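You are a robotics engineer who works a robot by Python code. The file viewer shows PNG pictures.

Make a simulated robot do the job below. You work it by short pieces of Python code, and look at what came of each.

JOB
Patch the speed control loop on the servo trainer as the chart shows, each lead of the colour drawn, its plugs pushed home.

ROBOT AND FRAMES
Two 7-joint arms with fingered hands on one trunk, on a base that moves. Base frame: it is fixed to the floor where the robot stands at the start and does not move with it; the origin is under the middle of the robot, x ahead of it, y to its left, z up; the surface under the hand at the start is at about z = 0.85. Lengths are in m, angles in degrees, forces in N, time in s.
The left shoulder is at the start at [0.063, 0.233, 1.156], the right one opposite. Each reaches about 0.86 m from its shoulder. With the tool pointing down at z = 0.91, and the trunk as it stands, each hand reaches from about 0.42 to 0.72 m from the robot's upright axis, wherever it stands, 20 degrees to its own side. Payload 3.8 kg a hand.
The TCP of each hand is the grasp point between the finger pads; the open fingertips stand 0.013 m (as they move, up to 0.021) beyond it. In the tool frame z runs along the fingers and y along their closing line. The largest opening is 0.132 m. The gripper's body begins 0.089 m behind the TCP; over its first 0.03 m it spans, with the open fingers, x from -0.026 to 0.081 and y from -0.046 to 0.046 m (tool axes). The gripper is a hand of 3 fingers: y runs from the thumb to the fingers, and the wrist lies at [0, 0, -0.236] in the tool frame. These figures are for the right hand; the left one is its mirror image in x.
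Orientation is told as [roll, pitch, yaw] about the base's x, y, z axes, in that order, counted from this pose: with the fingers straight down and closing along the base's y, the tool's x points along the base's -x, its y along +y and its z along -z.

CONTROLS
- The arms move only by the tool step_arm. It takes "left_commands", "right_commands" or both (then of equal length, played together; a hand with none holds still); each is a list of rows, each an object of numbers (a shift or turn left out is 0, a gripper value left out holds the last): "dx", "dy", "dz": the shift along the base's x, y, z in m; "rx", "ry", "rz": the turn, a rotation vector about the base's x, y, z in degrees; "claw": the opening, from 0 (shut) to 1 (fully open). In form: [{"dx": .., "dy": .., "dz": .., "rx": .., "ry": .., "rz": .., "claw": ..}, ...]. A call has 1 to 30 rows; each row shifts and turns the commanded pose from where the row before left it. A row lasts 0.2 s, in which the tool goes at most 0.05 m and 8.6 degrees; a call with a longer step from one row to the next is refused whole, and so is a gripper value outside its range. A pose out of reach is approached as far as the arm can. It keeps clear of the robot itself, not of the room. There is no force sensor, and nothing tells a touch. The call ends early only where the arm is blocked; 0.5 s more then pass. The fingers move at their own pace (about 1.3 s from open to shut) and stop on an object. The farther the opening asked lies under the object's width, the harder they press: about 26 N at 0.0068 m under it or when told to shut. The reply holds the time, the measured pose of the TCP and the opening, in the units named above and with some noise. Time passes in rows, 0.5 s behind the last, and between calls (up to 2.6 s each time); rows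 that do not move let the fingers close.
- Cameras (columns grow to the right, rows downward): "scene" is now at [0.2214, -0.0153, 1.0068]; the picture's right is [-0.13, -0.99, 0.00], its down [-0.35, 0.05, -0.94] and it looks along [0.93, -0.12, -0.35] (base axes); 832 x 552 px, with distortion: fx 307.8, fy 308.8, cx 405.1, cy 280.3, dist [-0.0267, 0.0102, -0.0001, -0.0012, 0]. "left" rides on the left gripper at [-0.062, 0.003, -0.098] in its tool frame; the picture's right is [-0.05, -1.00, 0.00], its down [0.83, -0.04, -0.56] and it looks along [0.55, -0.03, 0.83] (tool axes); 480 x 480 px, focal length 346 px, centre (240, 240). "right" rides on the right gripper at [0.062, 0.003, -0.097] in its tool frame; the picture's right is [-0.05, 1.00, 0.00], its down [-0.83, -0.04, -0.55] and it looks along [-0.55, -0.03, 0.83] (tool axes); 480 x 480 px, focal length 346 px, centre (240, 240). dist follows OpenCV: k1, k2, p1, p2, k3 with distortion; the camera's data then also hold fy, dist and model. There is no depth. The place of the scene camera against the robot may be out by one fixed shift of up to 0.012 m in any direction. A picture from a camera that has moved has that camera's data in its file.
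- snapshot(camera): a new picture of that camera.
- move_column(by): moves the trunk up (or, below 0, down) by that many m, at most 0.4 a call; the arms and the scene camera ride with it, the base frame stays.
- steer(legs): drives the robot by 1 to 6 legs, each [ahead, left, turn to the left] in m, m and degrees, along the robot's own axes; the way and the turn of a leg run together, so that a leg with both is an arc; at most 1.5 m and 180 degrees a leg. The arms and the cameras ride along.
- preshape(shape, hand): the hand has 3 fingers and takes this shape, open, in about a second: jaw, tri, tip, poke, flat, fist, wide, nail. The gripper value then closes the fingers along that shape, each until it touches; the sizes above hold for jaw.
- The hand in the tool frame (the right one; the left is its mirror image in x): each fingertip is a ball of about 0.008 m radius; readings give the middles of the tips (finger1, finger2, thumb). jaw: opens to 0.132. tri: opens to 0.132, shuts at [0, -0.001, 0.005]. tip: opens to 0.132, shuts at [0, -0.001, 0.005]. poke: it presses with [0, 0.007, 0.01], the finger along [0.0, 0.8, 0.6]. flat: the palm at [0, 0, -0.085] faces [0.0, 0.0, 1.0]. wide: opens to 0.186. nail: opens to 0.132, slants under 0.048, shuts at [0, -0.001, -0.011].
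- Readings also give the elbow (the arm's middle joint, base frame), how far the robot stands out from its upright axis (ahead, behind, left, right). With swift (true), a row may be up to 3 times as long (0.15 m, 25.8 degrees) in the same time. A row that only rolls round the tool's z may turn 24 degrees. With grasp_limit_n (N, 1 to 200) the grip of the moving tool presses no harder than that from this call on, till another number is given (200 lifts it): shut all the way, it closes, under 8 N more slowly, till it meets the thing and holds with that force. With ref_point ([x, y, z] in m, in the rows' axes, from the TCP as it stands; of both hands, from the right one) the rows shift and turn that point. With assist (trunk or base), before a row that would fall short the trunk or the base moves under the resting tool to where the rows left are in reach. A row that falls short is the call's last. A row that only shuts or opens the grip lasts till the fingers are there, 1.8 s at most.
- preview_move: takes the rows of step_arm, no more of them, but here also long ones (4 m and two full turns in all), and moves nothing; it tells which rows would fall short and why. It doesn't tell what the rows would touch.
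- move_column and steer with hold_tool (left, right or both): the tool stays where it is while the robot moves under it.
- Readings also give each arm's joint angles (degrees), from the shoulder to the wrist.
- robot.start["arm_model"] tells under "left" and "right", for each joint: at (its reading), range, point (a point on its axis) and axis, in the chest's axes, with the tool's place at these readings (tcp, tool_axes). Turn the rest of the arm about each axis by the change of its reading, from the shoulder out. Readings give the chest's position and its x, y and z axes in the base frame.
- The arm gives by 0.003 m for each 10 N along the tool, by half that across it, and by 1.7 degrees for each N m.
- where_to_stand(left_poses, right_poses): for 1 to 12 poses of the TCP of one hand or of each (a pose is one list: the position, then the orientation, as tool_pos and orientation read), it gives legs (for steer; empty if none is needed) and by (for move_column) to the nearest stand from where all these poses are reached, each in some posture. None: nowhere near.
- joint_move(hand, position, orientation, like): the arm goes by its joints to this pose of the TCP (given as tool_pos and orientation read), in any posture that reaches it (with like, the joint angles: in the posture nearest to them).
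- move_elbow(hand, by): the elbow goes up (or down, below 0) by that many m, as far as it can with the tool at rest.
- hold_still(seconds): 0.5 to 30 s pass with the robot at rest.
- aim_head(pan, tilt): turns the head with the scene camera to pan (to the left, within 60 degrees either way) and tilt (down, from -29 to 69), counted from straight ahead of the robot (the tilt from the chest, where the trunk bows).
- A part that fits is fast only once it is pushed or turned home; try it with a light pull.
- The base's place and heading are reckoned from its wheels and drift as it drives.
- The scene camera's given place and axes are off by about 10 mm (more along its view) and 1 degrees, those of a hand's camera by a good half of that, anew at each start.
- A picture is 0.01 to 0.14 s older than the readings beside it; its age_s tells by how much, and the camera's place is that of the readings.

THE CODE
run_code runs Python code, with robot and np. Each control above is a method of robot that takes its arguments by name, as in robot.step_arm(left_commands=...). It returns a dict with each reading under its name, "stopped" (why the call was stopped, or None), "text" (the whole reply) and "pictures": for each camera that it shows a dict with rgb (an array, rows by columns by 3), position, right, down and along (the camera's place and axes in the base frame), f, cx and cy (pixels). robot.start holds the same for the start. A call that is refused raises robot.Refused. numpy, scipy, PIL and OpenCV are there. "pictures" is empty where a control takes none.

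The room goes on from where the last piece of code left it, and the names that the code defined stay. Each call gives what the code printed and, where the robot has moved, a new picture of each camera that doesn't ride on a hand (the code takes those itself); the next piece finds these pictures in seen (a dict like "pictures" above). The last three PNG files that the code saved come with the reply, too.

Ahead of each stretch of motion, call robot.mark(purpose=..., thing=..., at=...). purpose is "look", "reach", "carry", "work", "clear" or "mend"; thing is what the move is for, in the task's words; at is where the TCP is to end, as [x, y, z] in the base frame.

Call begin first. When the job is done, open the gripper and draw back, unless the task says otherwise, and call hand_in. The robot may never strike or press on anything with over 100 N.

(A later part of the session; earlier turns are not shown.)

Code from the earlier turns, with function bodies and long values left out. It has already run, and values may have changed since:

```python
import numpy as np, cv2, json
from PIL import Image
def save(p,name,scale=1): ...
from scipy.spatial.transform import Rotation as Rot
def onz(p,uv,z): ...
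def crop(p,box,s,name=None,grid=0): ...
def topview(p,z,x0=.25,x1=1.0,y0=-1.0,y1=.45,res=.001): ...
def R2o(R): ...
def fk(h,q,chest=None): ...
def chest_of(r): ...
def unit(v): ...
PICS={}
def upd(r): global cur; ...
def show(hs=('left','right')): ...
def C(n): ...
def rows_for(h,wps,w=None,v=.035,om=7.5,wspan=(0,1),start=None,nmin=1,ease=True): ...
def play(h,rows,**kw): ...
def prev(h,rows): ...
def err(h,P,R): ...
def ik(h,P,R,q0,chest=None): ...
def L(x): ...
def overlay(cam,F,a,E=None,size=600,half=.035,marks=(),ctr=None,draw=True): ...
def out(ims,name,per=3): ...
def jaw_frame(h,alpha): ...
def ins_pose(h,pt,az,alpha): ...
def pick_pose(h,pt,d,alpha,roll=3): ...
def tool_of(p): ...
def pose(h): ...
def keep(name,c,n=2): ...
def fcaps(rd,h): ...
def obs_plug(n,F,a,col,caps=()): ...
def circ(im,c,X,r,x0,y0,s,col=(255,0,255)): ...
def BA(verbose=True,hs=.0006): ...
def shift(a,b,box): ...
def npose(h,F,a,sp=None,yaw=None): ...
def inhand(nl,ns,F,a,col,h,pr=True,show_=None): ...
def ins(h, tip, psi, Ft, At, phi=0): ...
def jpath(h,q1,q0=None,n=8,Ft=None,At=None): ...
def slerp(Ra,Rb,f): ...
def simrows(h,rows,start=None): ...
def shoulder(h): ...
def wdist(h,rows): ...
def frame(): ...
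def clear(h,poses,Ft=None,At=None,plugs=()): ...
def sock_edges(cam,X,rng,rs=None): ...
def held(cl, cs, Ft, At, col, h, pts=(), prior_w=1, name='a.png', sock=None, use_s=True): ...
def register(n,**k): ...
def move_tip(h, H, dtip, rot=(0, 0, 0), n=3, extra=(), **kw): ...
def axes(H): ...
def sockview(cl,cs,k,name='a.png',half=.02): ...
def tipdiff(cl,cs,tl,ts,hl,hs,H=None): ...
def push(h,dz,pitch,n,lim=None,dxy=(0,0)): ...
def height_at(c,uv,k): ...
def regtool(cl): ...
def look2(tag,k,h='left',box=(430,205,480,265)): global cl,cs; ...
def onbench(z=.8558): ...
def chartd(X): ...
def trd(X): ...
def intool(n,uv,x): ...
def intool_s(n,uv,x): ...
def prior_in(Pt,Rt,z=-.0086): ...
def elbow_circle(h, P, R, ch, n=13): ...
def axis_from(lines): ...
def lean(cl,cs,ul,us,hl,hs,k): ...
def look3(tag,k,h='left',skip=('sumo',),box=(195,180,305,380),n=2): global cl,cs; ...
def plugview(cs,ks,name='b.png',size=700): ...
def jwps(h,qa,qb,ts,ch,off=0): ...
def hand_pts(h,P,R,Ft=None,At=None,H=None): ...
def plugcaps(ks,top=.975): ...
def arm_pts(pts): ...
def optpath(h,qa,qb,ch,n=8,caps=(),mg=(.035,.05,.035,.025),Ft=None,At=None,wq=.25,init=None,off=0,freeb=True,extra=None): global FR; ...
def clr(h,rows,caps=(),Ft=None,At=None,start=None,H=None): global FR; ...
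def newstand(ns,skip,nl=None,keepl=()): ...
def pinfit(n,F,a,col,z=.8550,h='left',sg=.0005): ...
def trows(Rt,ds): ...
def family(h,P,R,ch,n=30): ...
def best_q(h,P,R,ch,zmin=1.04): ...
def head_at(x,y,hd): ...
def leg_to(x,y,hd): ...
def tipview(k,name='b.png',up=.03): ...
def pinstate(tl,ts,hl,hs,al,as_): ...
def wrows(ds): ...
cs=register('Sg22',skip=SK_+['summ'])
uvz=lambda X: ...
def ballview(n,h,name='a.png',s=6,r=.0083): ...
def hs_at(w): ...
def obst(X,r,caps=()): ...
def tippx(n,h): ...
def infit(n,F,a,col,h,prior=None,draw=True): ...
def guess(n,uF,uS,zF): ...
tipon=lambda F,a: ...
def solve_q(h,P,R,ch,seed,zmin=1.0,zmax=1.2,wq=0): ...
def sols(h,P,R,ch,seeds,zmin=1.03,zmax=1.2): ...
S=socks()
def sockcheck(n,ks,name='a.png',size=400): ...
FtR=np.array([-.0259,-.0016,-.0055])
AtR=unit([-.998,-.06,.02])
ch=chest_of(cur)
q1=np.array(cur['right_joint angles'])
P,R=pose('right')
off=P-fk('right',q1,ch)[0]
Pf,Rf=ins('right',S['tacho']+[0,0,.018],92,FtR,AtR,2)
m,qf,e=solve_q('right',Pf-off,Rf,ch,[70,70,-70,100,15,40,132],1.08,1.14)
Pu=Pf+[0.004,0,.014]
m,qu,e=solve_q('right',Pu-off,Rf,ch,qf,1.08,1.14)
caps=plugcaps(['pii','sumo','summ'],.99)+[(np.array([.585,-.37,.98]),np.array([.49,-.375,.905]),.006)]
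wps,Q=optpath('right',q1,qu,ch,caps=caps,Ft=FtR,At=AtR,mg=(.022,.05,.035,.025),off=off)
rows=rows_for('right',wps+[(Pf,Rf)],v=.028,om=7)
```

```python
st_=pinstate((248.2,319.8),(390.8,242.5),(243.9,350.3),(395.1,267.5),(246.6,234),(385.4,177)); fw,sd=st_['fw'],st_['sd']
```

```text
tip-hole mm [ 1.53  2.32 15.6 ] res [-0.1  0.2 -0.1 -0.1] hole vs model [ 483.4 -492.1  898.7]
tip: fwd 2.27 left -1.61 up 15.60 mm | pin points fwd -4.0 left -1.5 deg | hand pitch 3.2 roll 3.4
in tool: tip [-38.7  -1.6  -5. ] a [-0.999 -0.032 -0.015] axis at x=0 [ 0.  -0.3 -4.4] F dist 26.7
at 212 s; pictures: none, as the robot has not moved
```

```python
robot.mark(purpose='carry',thing="green lead's second plug into TACHO OUT",at=L(st_['P']-st_['d']))
def centre(h,st_,above=1.5,pf=0,pl=0,n=3):
    # bring the tip over the hole; turn the pin by pf (forward) and pl (left) degrees about its tip
    d=-st_['d']+[0,0,above*1e-3]; r=-st_['sd']*pf+st_['fw']*pl; rows=[]
    wl=np.array([.6,.4,0]) if n==3 else np.ones(n)/n; wz=np.array([.45,.35,.2]) if n==3 else np.ones(n)/n
    for i in range(n): rows.append(dict(dx=float(d[0]*wl[i]),dy=float(d[1]*wl[i]),dz=float(d[2]*wz[i]),rx=float(r[0]*wl[i]),ry=float(r[1]*wl[i])))
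    print('pin after',Rot.from_rotvec(r,degrees=True).apply(st_['a']).round(3))
    r=upd(robot.step_arm(**{h+'_commands':rows},ref_point=L(st_['T']-st_['P']))); show([h])
centre('right',st_,1.6,1.5,1.2)
look3('t2','tacho','right',skip=('sumo','summ','pii','angle'),box=(195,200,305,400))
tipview('tacho',up=.015)
```

```text
pin after [ 0.007 -0.044 -0.999]
t 213.0 stopped None base [0.0851, -0.4223, 6.9] chest [0.1031, -0.4196, 1.1386] head [-25.1, 27.0]
right [0.4825, -0.4877, 0.9411] [52.4, 87.5, -35.4] w 0.0036 q [37.8, 77.1, -45.0, 115.7, -4.5, 40.5, 152.2] elb [0.3042, -0.9359, 1.0505] 
   tips [[0.0124, 0.0083, -0.0115], [-0.0121, 0.0107, -0.0103], [-0.0007, -0.0119, -0.012]]
tool [ 0.4835 -0.485   0.9404] pitch 1.50 roll 2.09
hole px [247.2 327.4] [395.5 267.4] home shoulder px [395.  223.4]
hole px [247.2 327.4]
hole px [395.5 267.4]
at 213 s; pictures: scene, a.png, b.png
```

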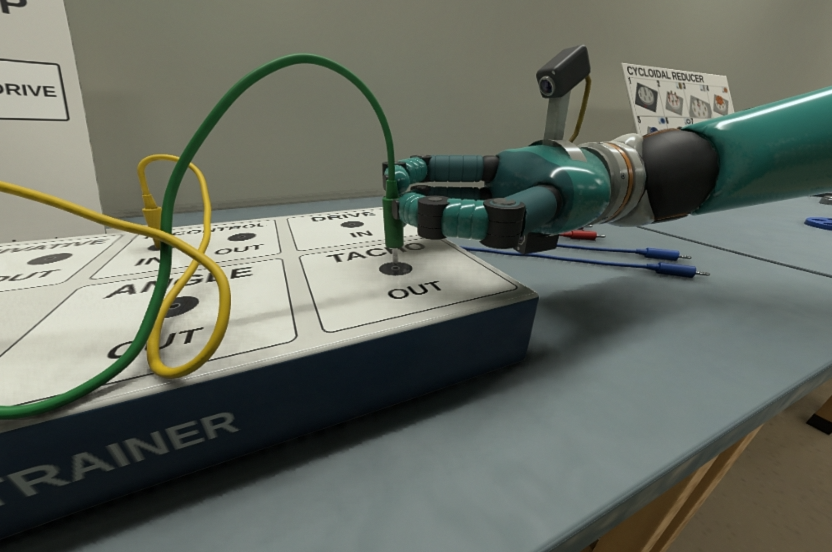

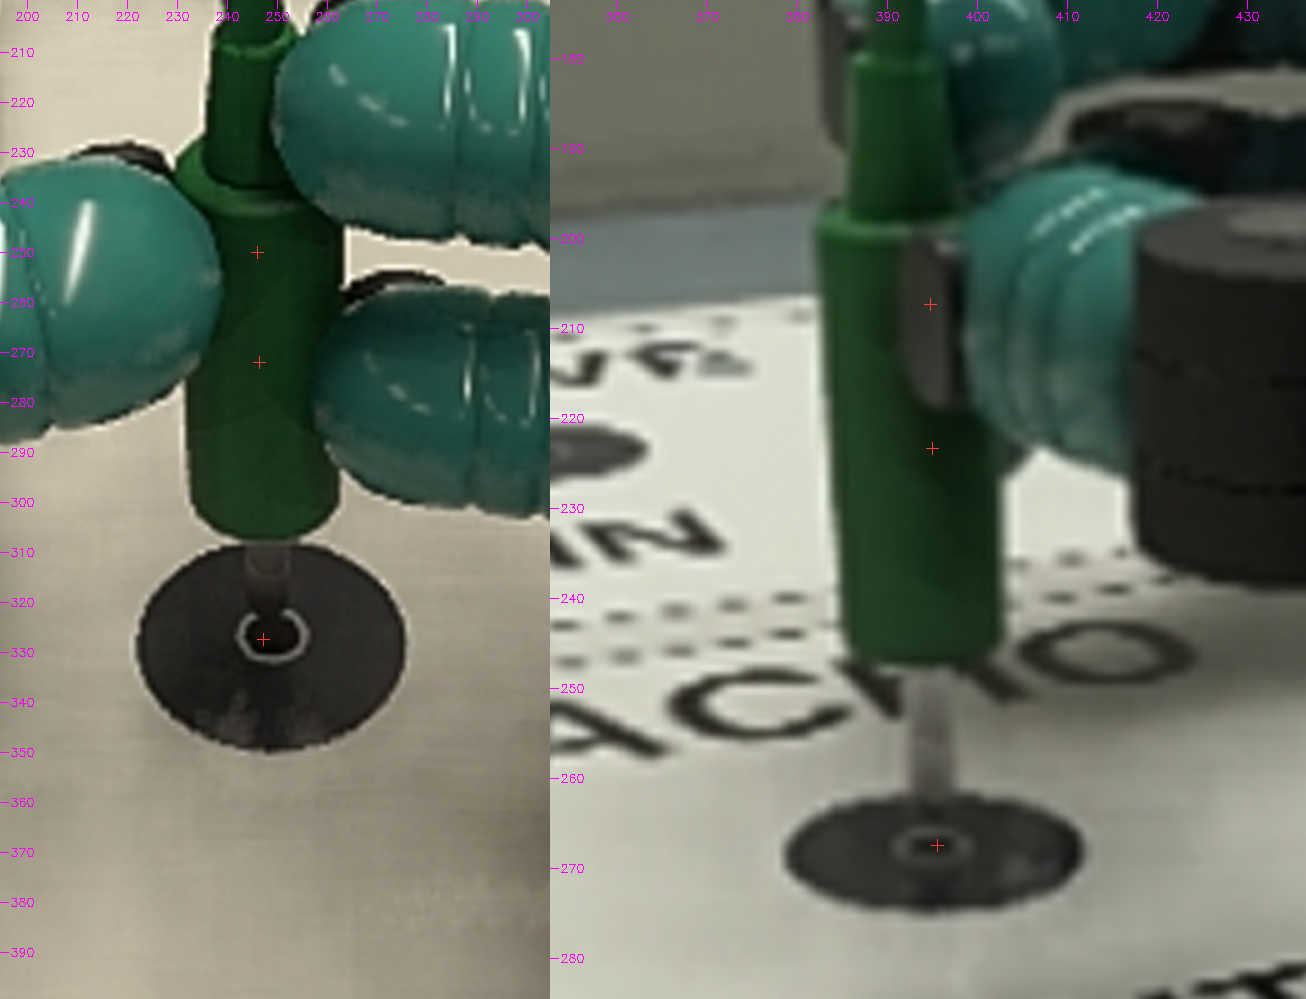

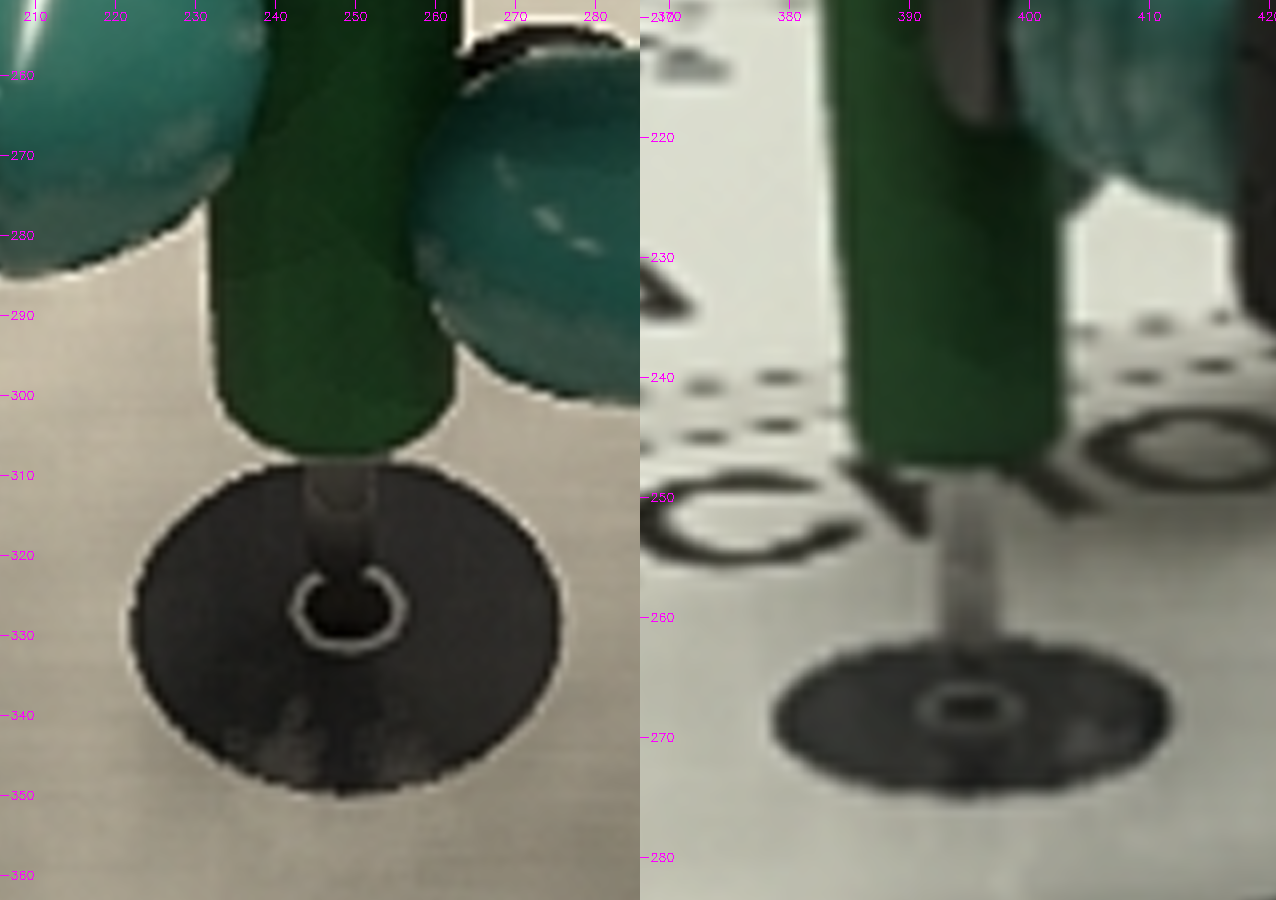

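```python
st_=pinstate((248.2,319.8),(395.3,262.4),(249.0,326.7),(395.0,267.5),(246.6,234),(392.0,198)); fw,sd=st_['fw'],st_['sd']
```

```text
tip-hole mm [-0.37 -0.01  2.26] res [-0.2  0.4 -0.2 -0.2] hole vs model [ 483.8 -492.1  898.7]
tip: fwd 0.00 left 0.37 up 2.26 mm | pin points fwd -2.2 left -0.2 deg | hand pitch 1.5 roll 2.1
in tool: tip [-37.9  -1.7  -6.1] a [-0.999 -0.032 -0.012] axis at x=0 [ 0.  -0.5 -5.6] F dist 25.9
at 213 s; pictures: none, as the robot has not moved
```

```python
robot.mark(purpose='work',thing="push the green plug home in TACHO OUT",at=[.4835,-.486,.919])
r=play('right',wrows([(0,-.35,2.5),(-.3,0,3.0)])); show(['right'])
look3('t3','tacho','right',skip=('sumo','summ','pii','angle'),box=(195,200,305,400))
```

```text
t 213.7 stopped None base [0.0851, -0.4223, 6.9] chest [0.103, -0.4196, 1.1386] head [-25.1, 27.0]
right [0.4832, -0.4874, 0.937] [52.2, 87.5, -35.5] w 0.0036 q [37.7, 76.5, -45.4, 115.1, -4.8, 40.7, 151.8] elb [0.3053, -0.9349, 1.0459] 
   tips [[0.0115, 0.0092, -0.0103], [-0.0121, 0.0107, -0.0103], [0.0001, -0.0113, -0.0119]]
tool [ 0.4837 -0.4846  0.9354] pitch 1.49 roll 2.15
hole px [246.3 319.9] [395.5 267.5] home shoulder px [395.  223.4]
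at 214 s; pictures: scene, a.png
```

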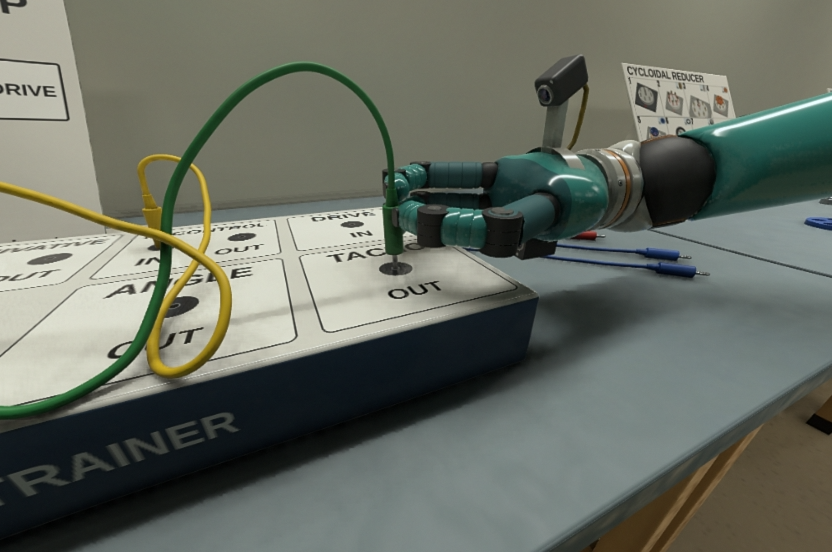

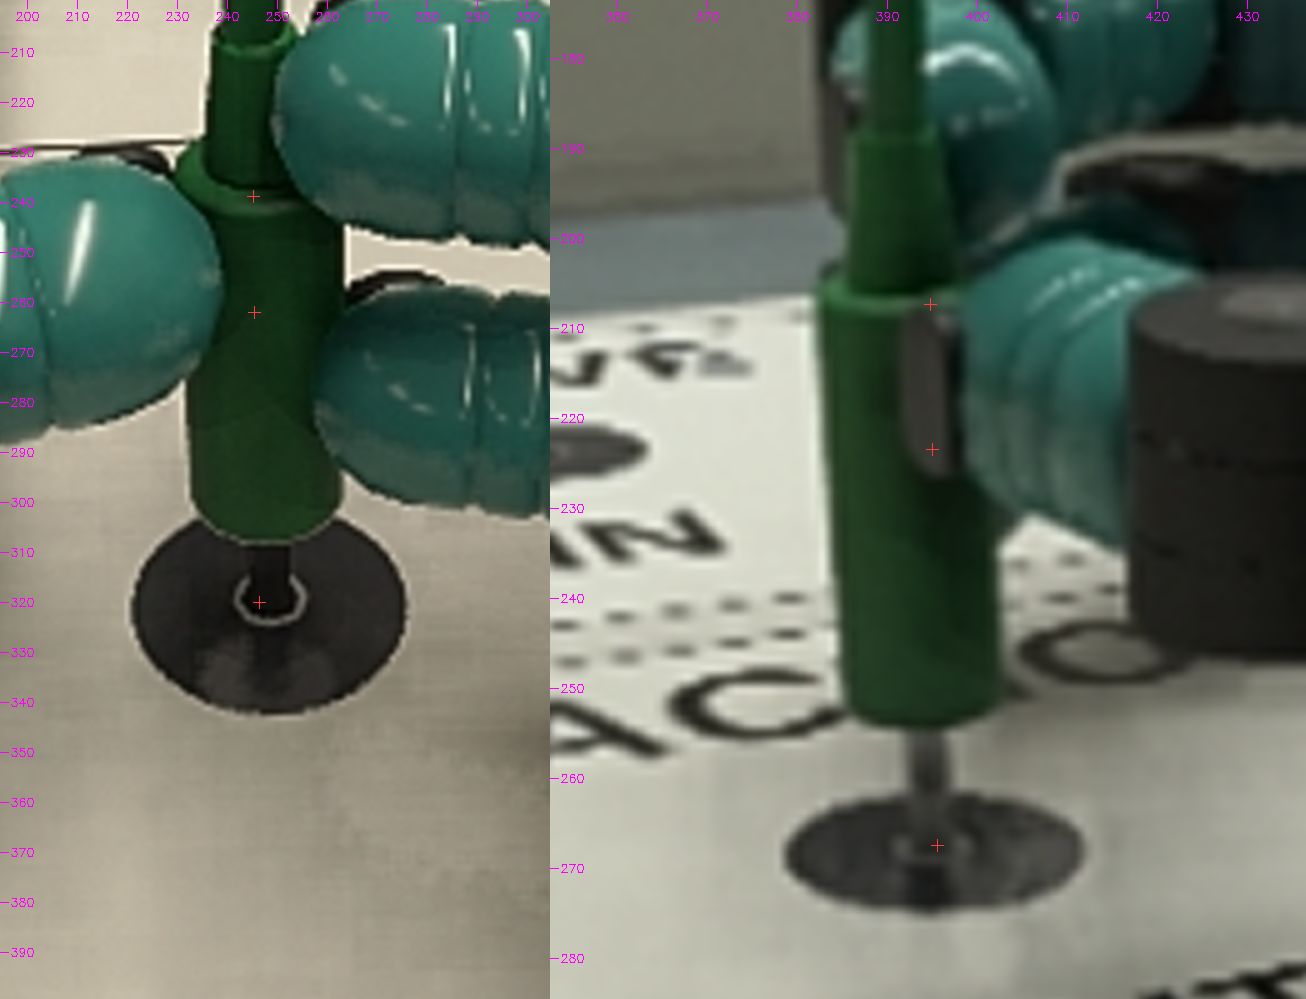

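```python
push('right',.009,1.5,4,10,tuple(-fw[:2]*.0015))
look3('t4','tacho','right',skip=('sumo','summ','pii','angle'),box=(195,190,305,390))
```

```text
t 214.9 stopped None base [0.0851, -0.4223, 6.9] chest [0.1028, -0.4195, 1.1387] head [-25.1, 27.0]
right [0.483, -0.4896, 0.9289] [34.1, 86.3, -53.6] w 0.0036 q [38.4, 76.9, -46.5, 114.6, -5.9, 40.7, 152.2] elb [0.3063, -0.9336, 1.0493] 
   tips [[0.0115, 0.0092, -0.0103], [-0.0121, 0.0107, -0.0103], [0.0001, -0.0113, -0.0119]]
tool [ 0.4835 -0.4871  0.9271] pitch 3.07 roll 2.15
hole px [246.8 299.7] [395.6 267.5] home shoulder px [395.1 223.5]
at 215 s; pictures: scene, a.png
```

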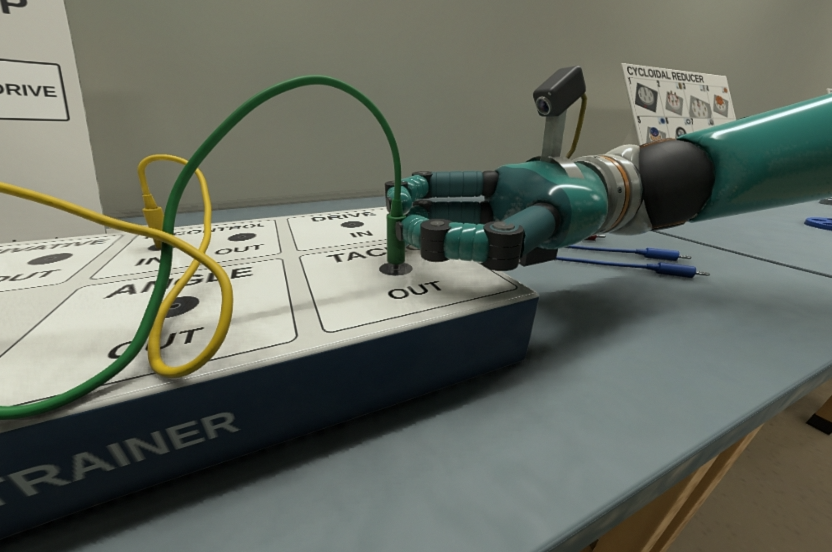

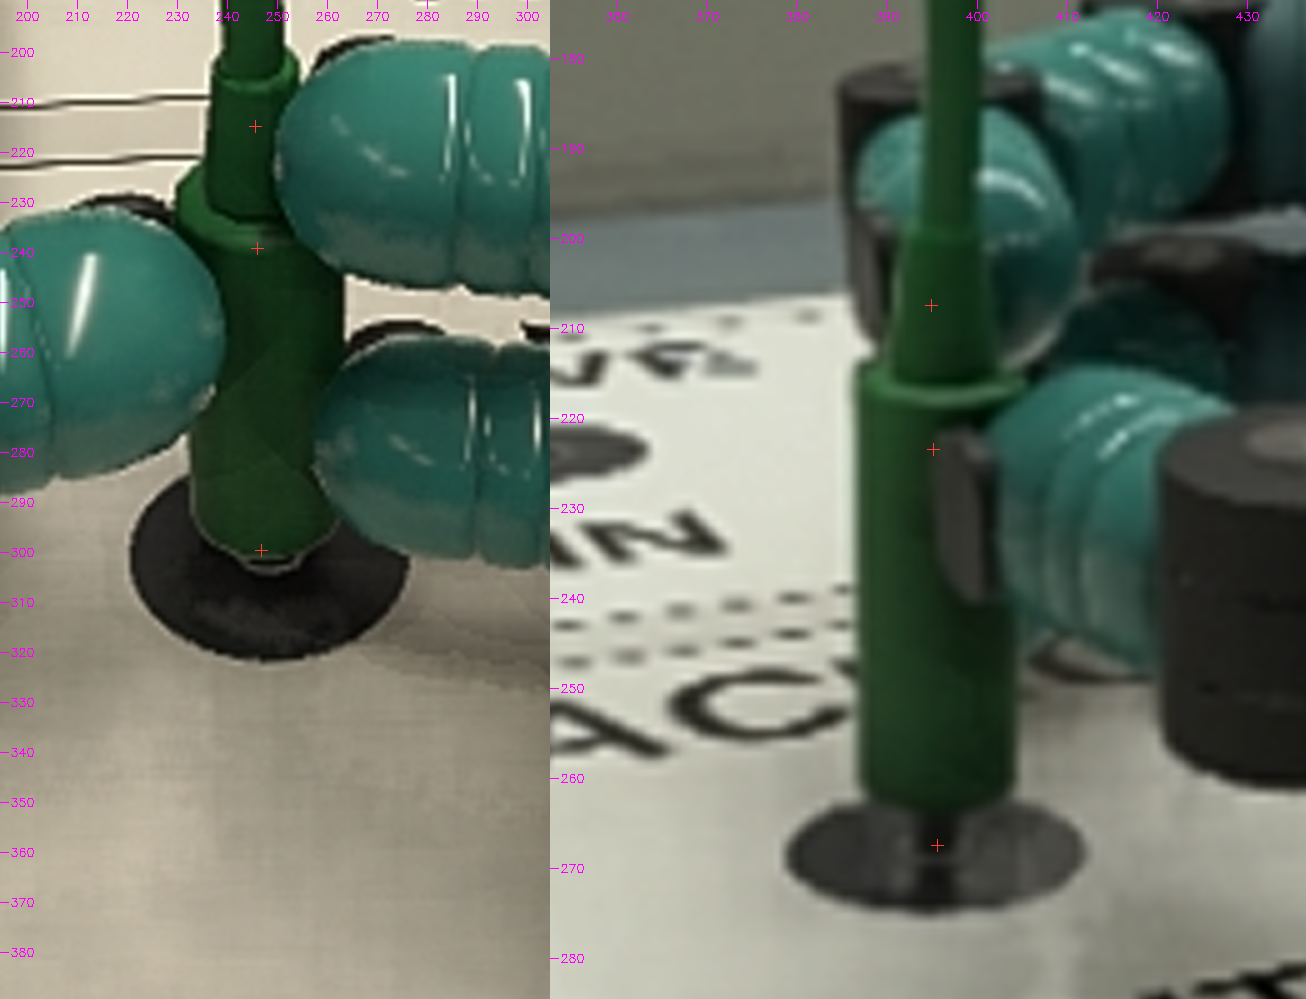

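```python
push('right',.0095,1.3,4,10)
look3('t5','tacho','right',skip=('sumo','summ','pii','angle'),box=(195,180,305,380))
plugview(cs,['tacho','pii'])
```

```text
t 216.0 stopped None base [0.0852, -0.4223, 6.9] chest [0.1028, -0.4194, 1.1387] head [-25.1, 27.0]
right [0.4806, -0.4898, 0.9218] [29.6, 85.6, -57.9] w 0.0038 q [38.7, 76.7, -47.4, 114.4, -6.7, 40.2, 152.2] elb [0.3094, -0.9323, 1.0479] 
   tips [[0.0109, 0.0096, -0.01], [-0.0121, 0.0107, -0.0103], [0.0001, -0.0113, -0.0119]]
tool [ 0.4828 -0.4871  0.9214] pitch 3.91 roll 2.37
hole px [248.3 288.9] [395.7 267.5] home shoulder px [395.2 223.5]
at 216 s; pictures: scene, a.png, b.png
```

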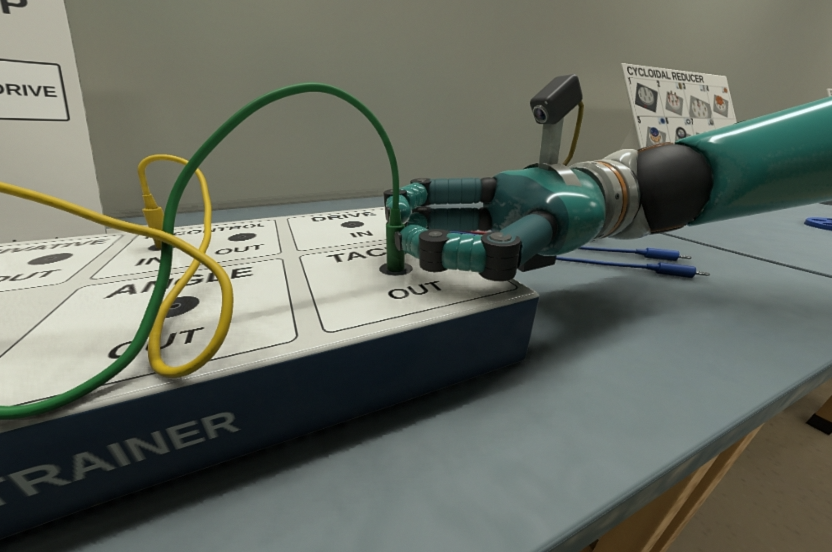

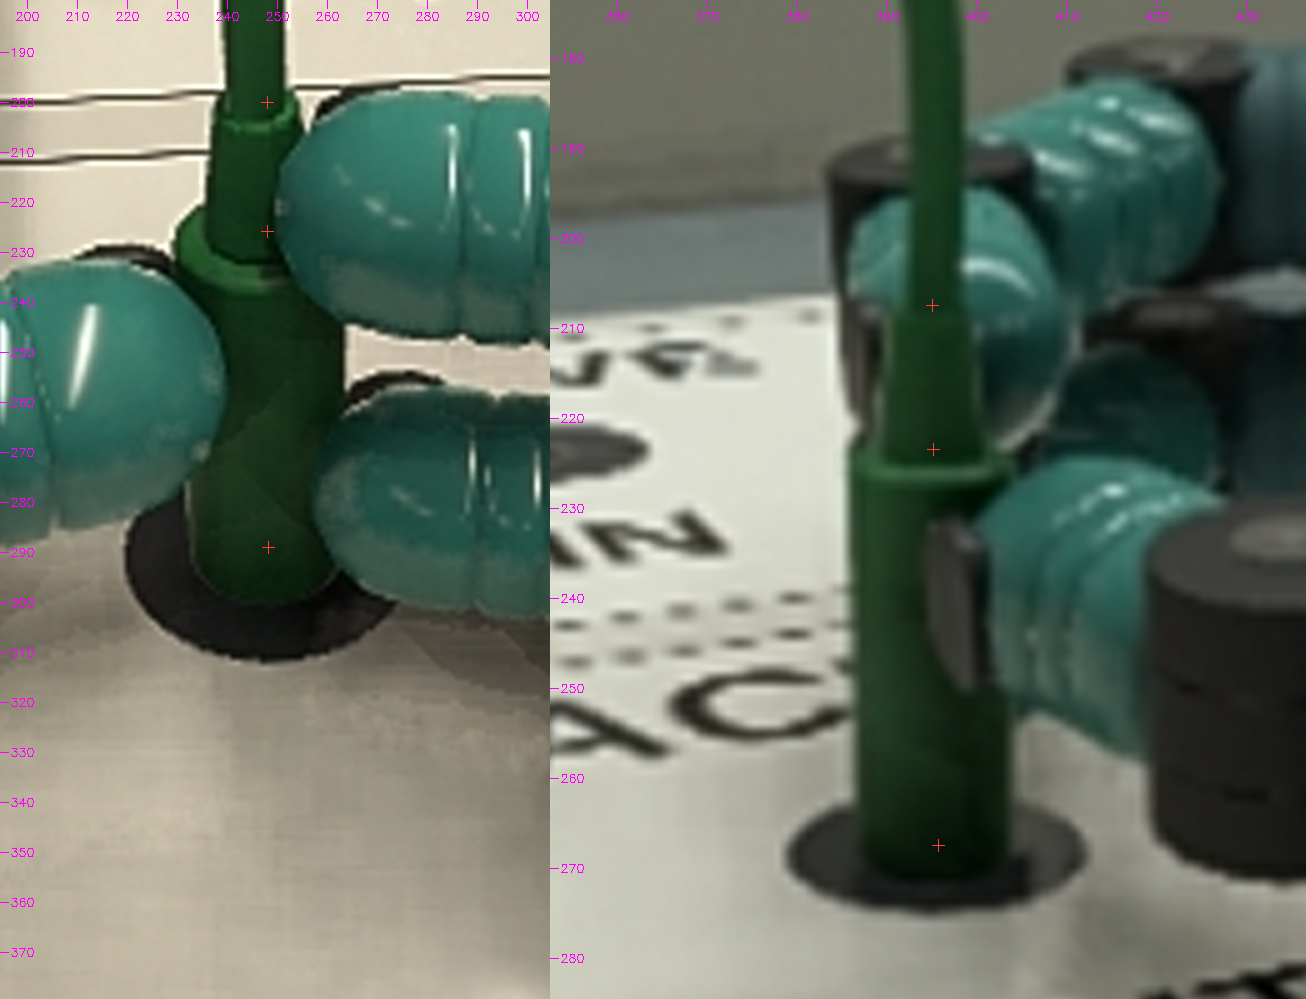

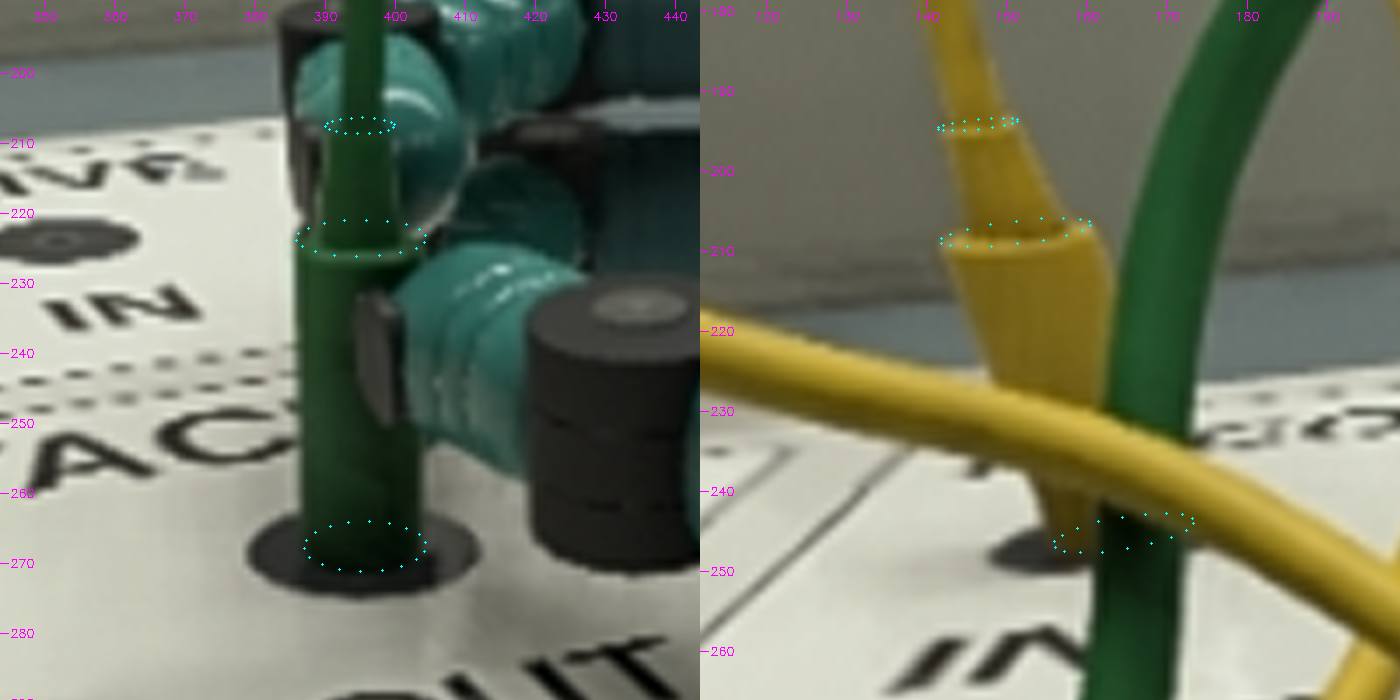

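```python
robot.mark(purpose='work',thing="light pull on the green plug in TACHO OUT",at=[.483,-.487,.923])
push('right',-.0062,0,3,10)
look3('t6','tacho','right',skip=('sumo','summ','pii','angle'),box=(195,180,305,380))
```

```text
t 216.8 stopped None base [0.0851, -0.4223, 6.9] chest [0.1048, -0.4197, 1.1378] head [-25.1, 27.0]
right [0.4807, -0.4901, 0.922] [25.3, 85.3, -62.4] w 0.0038 q [38.9, 77.2, -47.4, 114.8, -6.7, 39.8, 152.6] elb [0.3093, -0.9317, 1.0497] 
   tips [[0.012, 0.0089, -0.0105], [-0.0121, 0.0107, -0.0103], [0.0001, -0.0113, -0.0119]]
tool [ 0.4832 -0.4871  0.9214] pitch 4.26 roll 2.16
hole px [247.3 288.7] [395.9 267.1] home shoulder px [395.3 223. ]
at 217 s; pictures: scene, a.png
```

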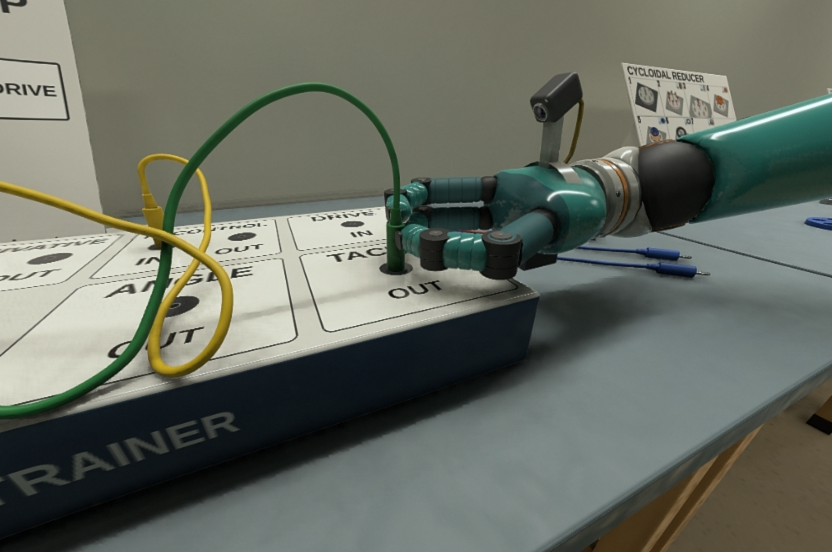

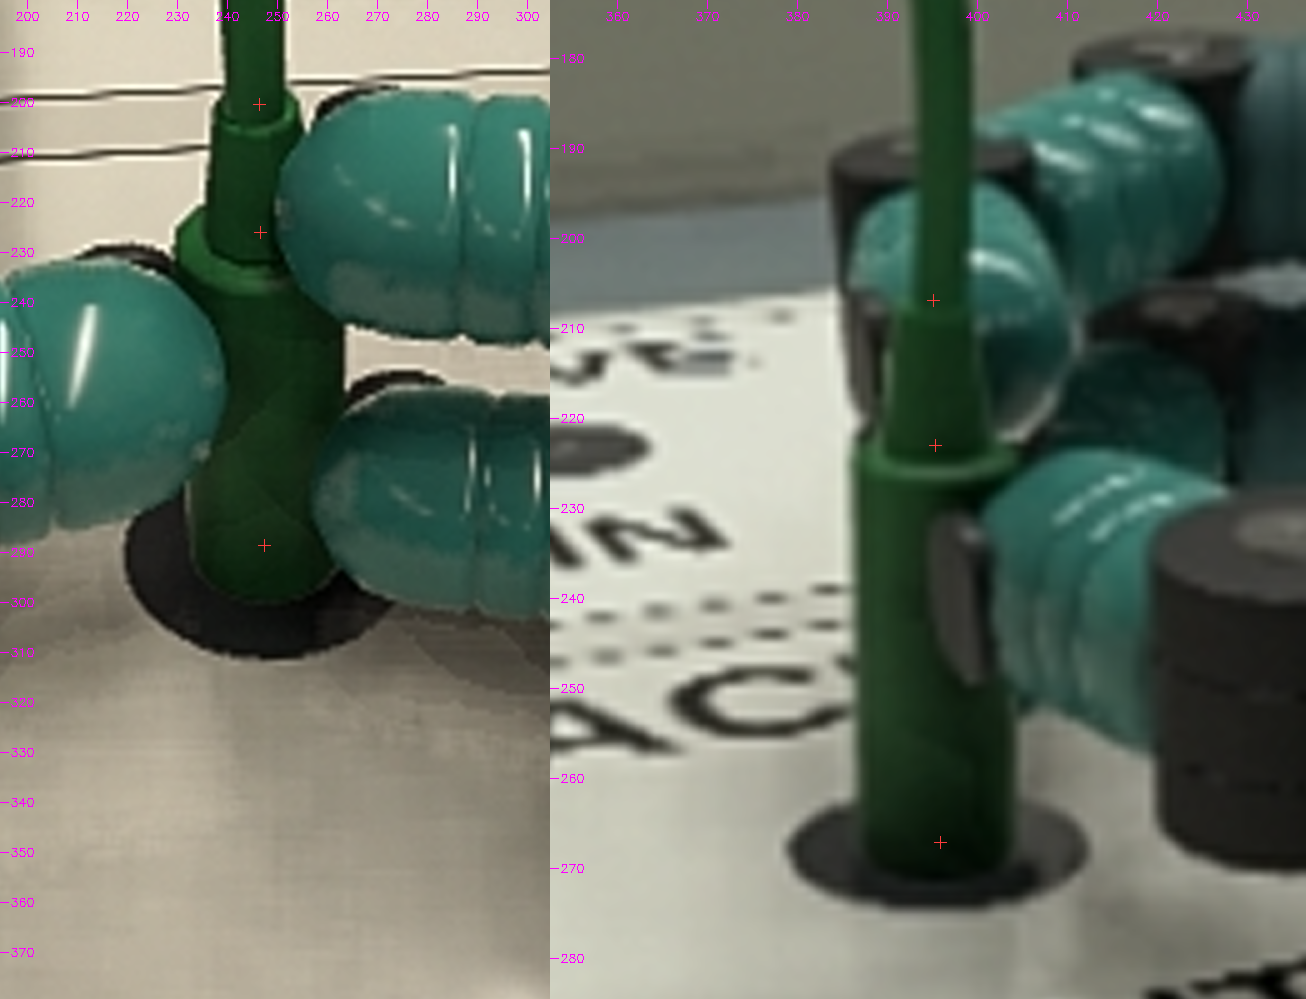

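```python
c5=C('S5a'); crop(c5,(530,205,720,290),7,'a.png',10)
for nm,uF,uS in[('Ba',(694,271.5),(667,268.5)),('Bb',(678,256),(652,254)),('Ra',(595,236.5),(577,236)),('Rb',(584,226),(566,225.5))]:
    F=onz(c5,uF,.8555); S_=onz(c5,uS,.8555); print(nm,F,unit(F-S_),np.linalg.norm(F-S_))
Image.fromarray(topview(C('Rg1'),.8555,.40,.85,-.95,-.45,.0005)).save('b.png')
```

```text
Ba [ 0.4804 -0.8063  0.8555] [-0.5775 -0.8164  0.    ] 0.023540292574033977
Bb [ 0.5154 -0.8357  0.8555] [-0.5012 -0.8653  0.    ] 0.02665467586343668
Ra [ 0.5981 -0.801   0.8555] [-0.3639 -0.9314  0.    ] 0.02364583903470273
Rb [ 0.6415 -0.826   0.8555] [-0.3683 -0.9297  0.    ] 0.02614749155995522
at 217 s; pictures: a.png, b.png
```

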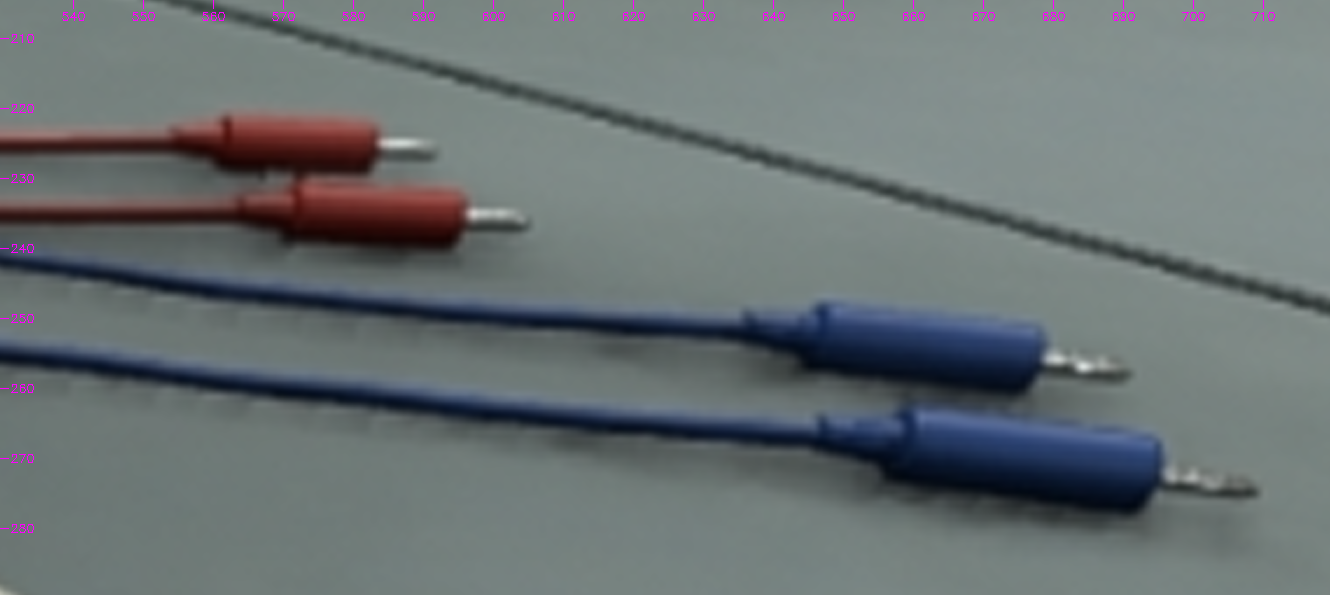

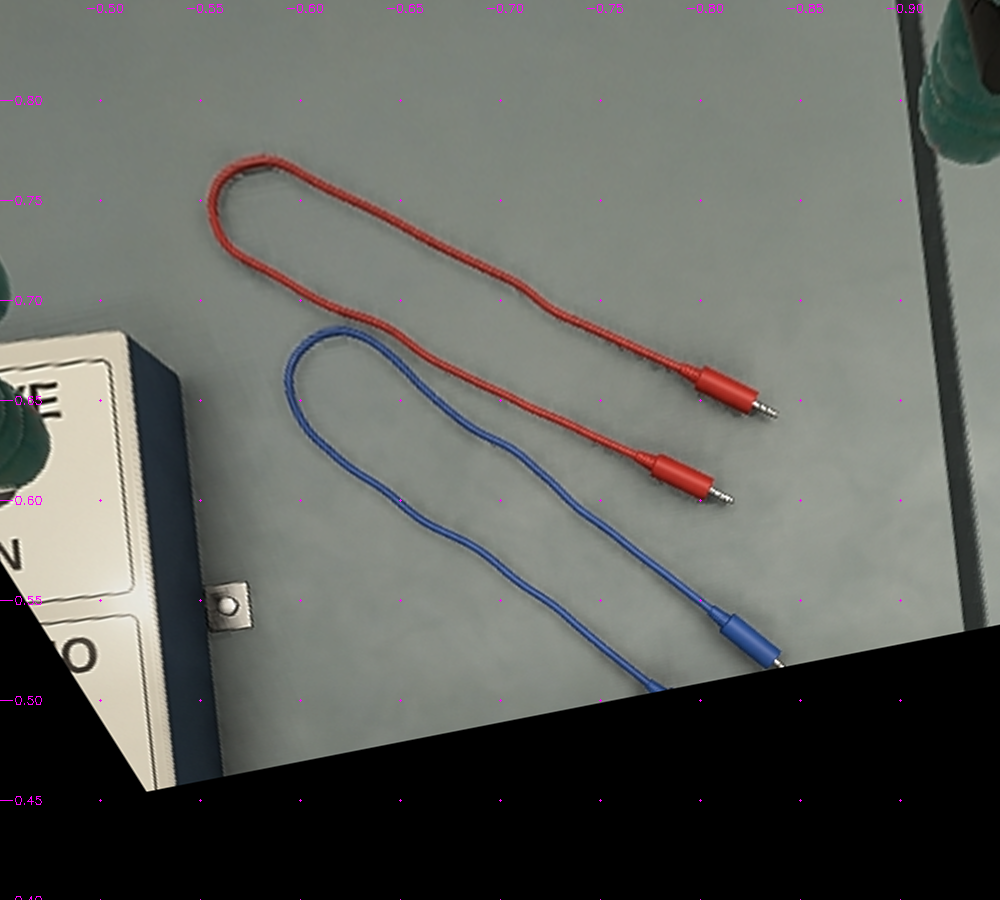

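```python
Fb=np.array([.4822,-.8072,.8556]); ab=unit([-.61,-.79,0])
Pp,Rp=npose('right',Fb,ab,.022); print(Pp,R2o(Rp)); Ph=Pp.copy(); Ph[2]=.876
P,R=pose('right'); ch=chest_of(cur); q0=np.array(cur['right_joint angles']); off=P-fk('right',q0,ch)[0]
Pr=P-R[:,2]*.028+[0,0,.004]; qr=ik('right',Pr-off,R,q0)
m,qh,e=solve_q('right',Ph+[0,0,.025]-off,Rp,ch,[28,98,-20,119,91,-76,75],1.08,1.17); print(m,qh.round(),e)
capsG=plugcaps(['tacho'],1.0)+plugcaps(['pii','sumo','summ'],.99)
wps,Q=optpath('right',qr,qh,ch,caps=capsG,mg=(.02,.045,.035,.012),off=off,wq=.4)
rows=rows_for('right',[(Pr,R)]+wps+[(Ph,Rp)],v=.04,om=8)
clr('right',rows,capsG,H=hs_at(.022)); prev('right',rows)
```

```text
[ 0.4961 -0.79    0.8603] [   0.        0.     -121.6736]
24.198956920819015 [ 17. 101.  -4. 120.  96. -80.  73.] [ 0.2557 -0.9616  1.185 ]
[ 31.  90. -43. 119.   7.  32. 143.] [ 0.511 -0.55   0.929] elb [ 0.28 -0.96  1.11]
[ 27.  95. -40. 124.  20.  19. 133.] [ 0.538 -0.577  0.917] elb [ 0.26 -0.96  1.14]
[ 24.  98. -35. 126.  35.   5. 122.] [ 0.565 -0.605  0.906] elb [ 0.26 -0.96  1.15]
[ 23.  99. -29. 128.  54. -10. 108.] [ 0.588 -0.635  0.902] elb [ 0.26 -0.96  1.16]
[ 23.  99. -20. 127.  73. -31.  95.] [ 0.588 -0.665  0.898] elb [ 0.26 -0.96  1.17]
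[ 22.  99. -13. 126.  83. -50.  88.] [ 0.563 -0.701  0.895] elb [ 0.26 -0.96  1.17]
[ 20. 100.  -8. 124.  91. -66.  80.] [ 0.531 -0.743  0.896] elb [ 0.26 -0.96  1.18]
[ 18. 102.  -5. 120.  97. -79.  73.] [ 0.496 -0.79   0.901] elb [ 0.26 -0.96  1.19]
clear trainer/bench/chart/plugs
 [[ 11  13  20  19  22  32  45  61  75  87 102 117 137 159 186 189 183]
 [ 60  61  62  57  52  46  45  45  45  45  45  45  47  49  53  43  30]
 [317 340 352 361 368 374 380 390 403 416 434 456 473 490 513 512 509]
 [ 18  36  50  60  71  86 103 117 128 140 153 168 187 200 218 220 220]]
17 rows: every row is in reach
right fingertips at the last pose, as now bent (base frame): [[0.509, -0.786, 0.886], [0.498, -0.807, 0.886], [0.486, -0.785, 0.888]]
at 217 s; pictures: scene
```

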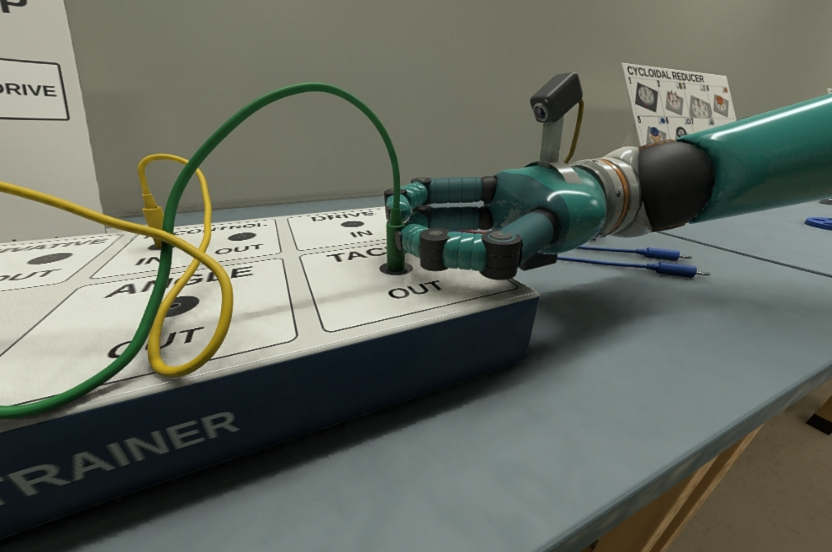

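```python
robot.mark(purpose='clear',thing="green plug in TACHO OUT",at=L(Pr))
r=play('right',[dict(claw=.022/.132)],grasp_limit_n=200); show(['right'])
P,R=pose('right'); print(P)
rows=rows_for('right',[(Pr,R)]+wps+[(Ph,Rp)],v=.04,om=8)
robot.mark(purpose='reach',thing="blue lead's first plug",at=L(Ph))
r=play('right',rows); show(['right']); err('right',Ph,Rp)
keep('Rb1','right',1); save(PICS['Rb1'],'a.png',2)
```

```text
t 218.2 stopped None base [0.0851, -0.4223, 6.9] chest [0.1045, -0.42, 1.138] head [-25.1, 27.0]
right [0.4817, -0.489, 0.9251] [24.3, 85.3, -63.4] w 0.0207 q [38.8, 77.3, -47.4, 114.8, -6.6, 39.9, 152.7] elb [0.3074, -0.9349, 1.0529] 
   tips [[0.0124, 0.0191, -0.0098], [-0.0125, 0.0181, -0.0097], [-0.0004, -0.02, -0.0115]]
[ 0.4819 -0.4897  0.924 ]
t 222.3 stopped None base [0.0851, -0.4223, 6.9] chest [0.1044, -0.42, 1.138] head [-25.1, 27.0]
right [0.4965, -0.7904, 0.877] [0.2, 0.0, -121.8] w 0.0208 q [80.7, 107.5, -78.1, 122.6, 95.4, -67.6, 73.3] elb [0.2659, -0.9483, 1.2215] 
   tips [[0.0124, 0.0191, -0.0098], [-0.0125, 0.0181, -0.0097], [-0.0004, -0.02, -0.0115]]
err mm [0.8 0.4 0.5] deg [-0.19 -0.15 -0.06]
at 222 s; pictures: scene, a.png
```

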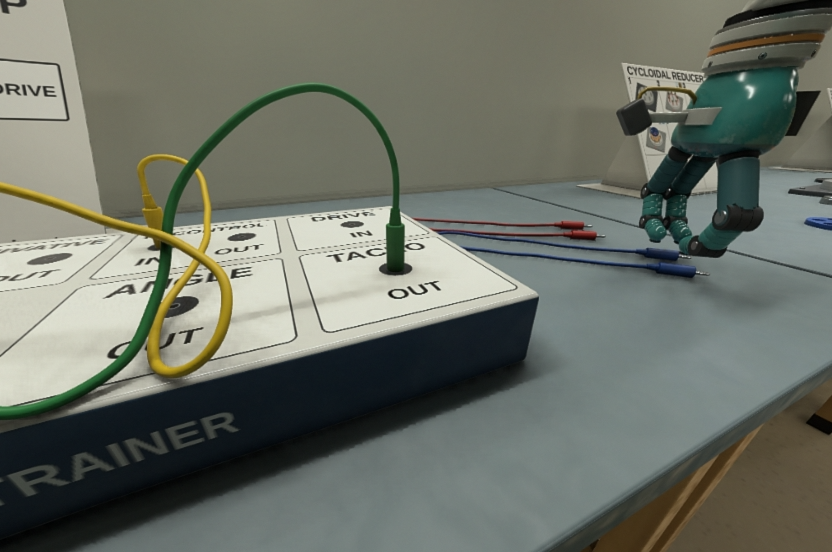

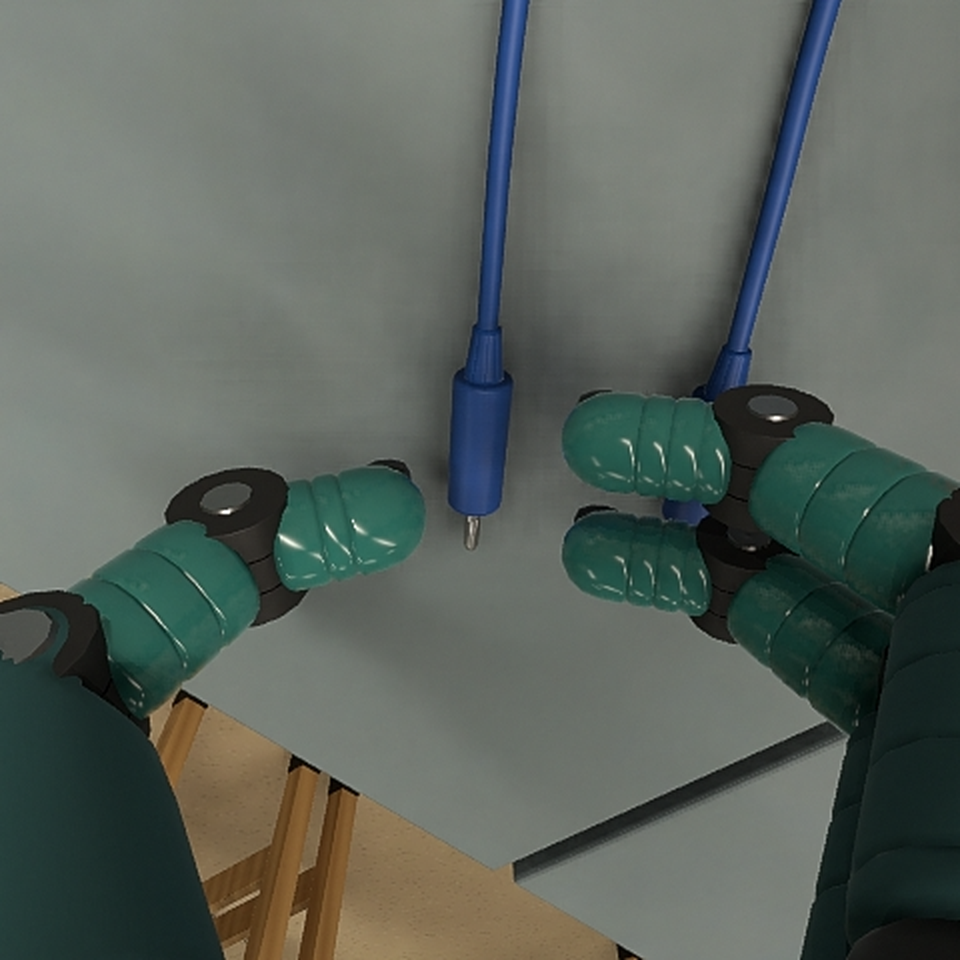

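```python
Fb,ab,E,Pt,Rt=pinfit('Rb1',Fb,ab,'blue',.8553,'right')
c=C('Rb1'); out([overlay(c,Fb,ab,size=700,half=.035)],'b.png')
for uv in[(367,174),(372,150),(388,80),(340,252)]:
    X=onz(c,uv,.8545); print(uv,X,(Rt.T@(X-Pt)*1e3).round(1))
```

```text
F [ 0.4811 -0.8052  0.856 ] a [-0.6253 -0.7804 -0.0014] dims [0.03   0.0058] n [38] rms 0.30 sd mm [0.21 0.28 0.51] deg [0.3 0.3]
plug in tool [-21.5  -5.3  20.5] [-0.993 -0.121  0.002] tool [ 0.4969 -0.7896  0.8765]
(367, 174) [ 0.5432 -0.8056  0.8545] [10.8 47.7 22.1]
(372, 150) [ 0.5487 -0.7977  0.8545] [20.4 48.2 22.1]
(388, 80) [ 0.5627 -0.7781  0.8545] [44.5 49.8 22.1]
(340, 252) [ 0.5179 -0.8339  0.8545] [-26.5  41.1  22.2]
at 222 s; pictures: b.png
```

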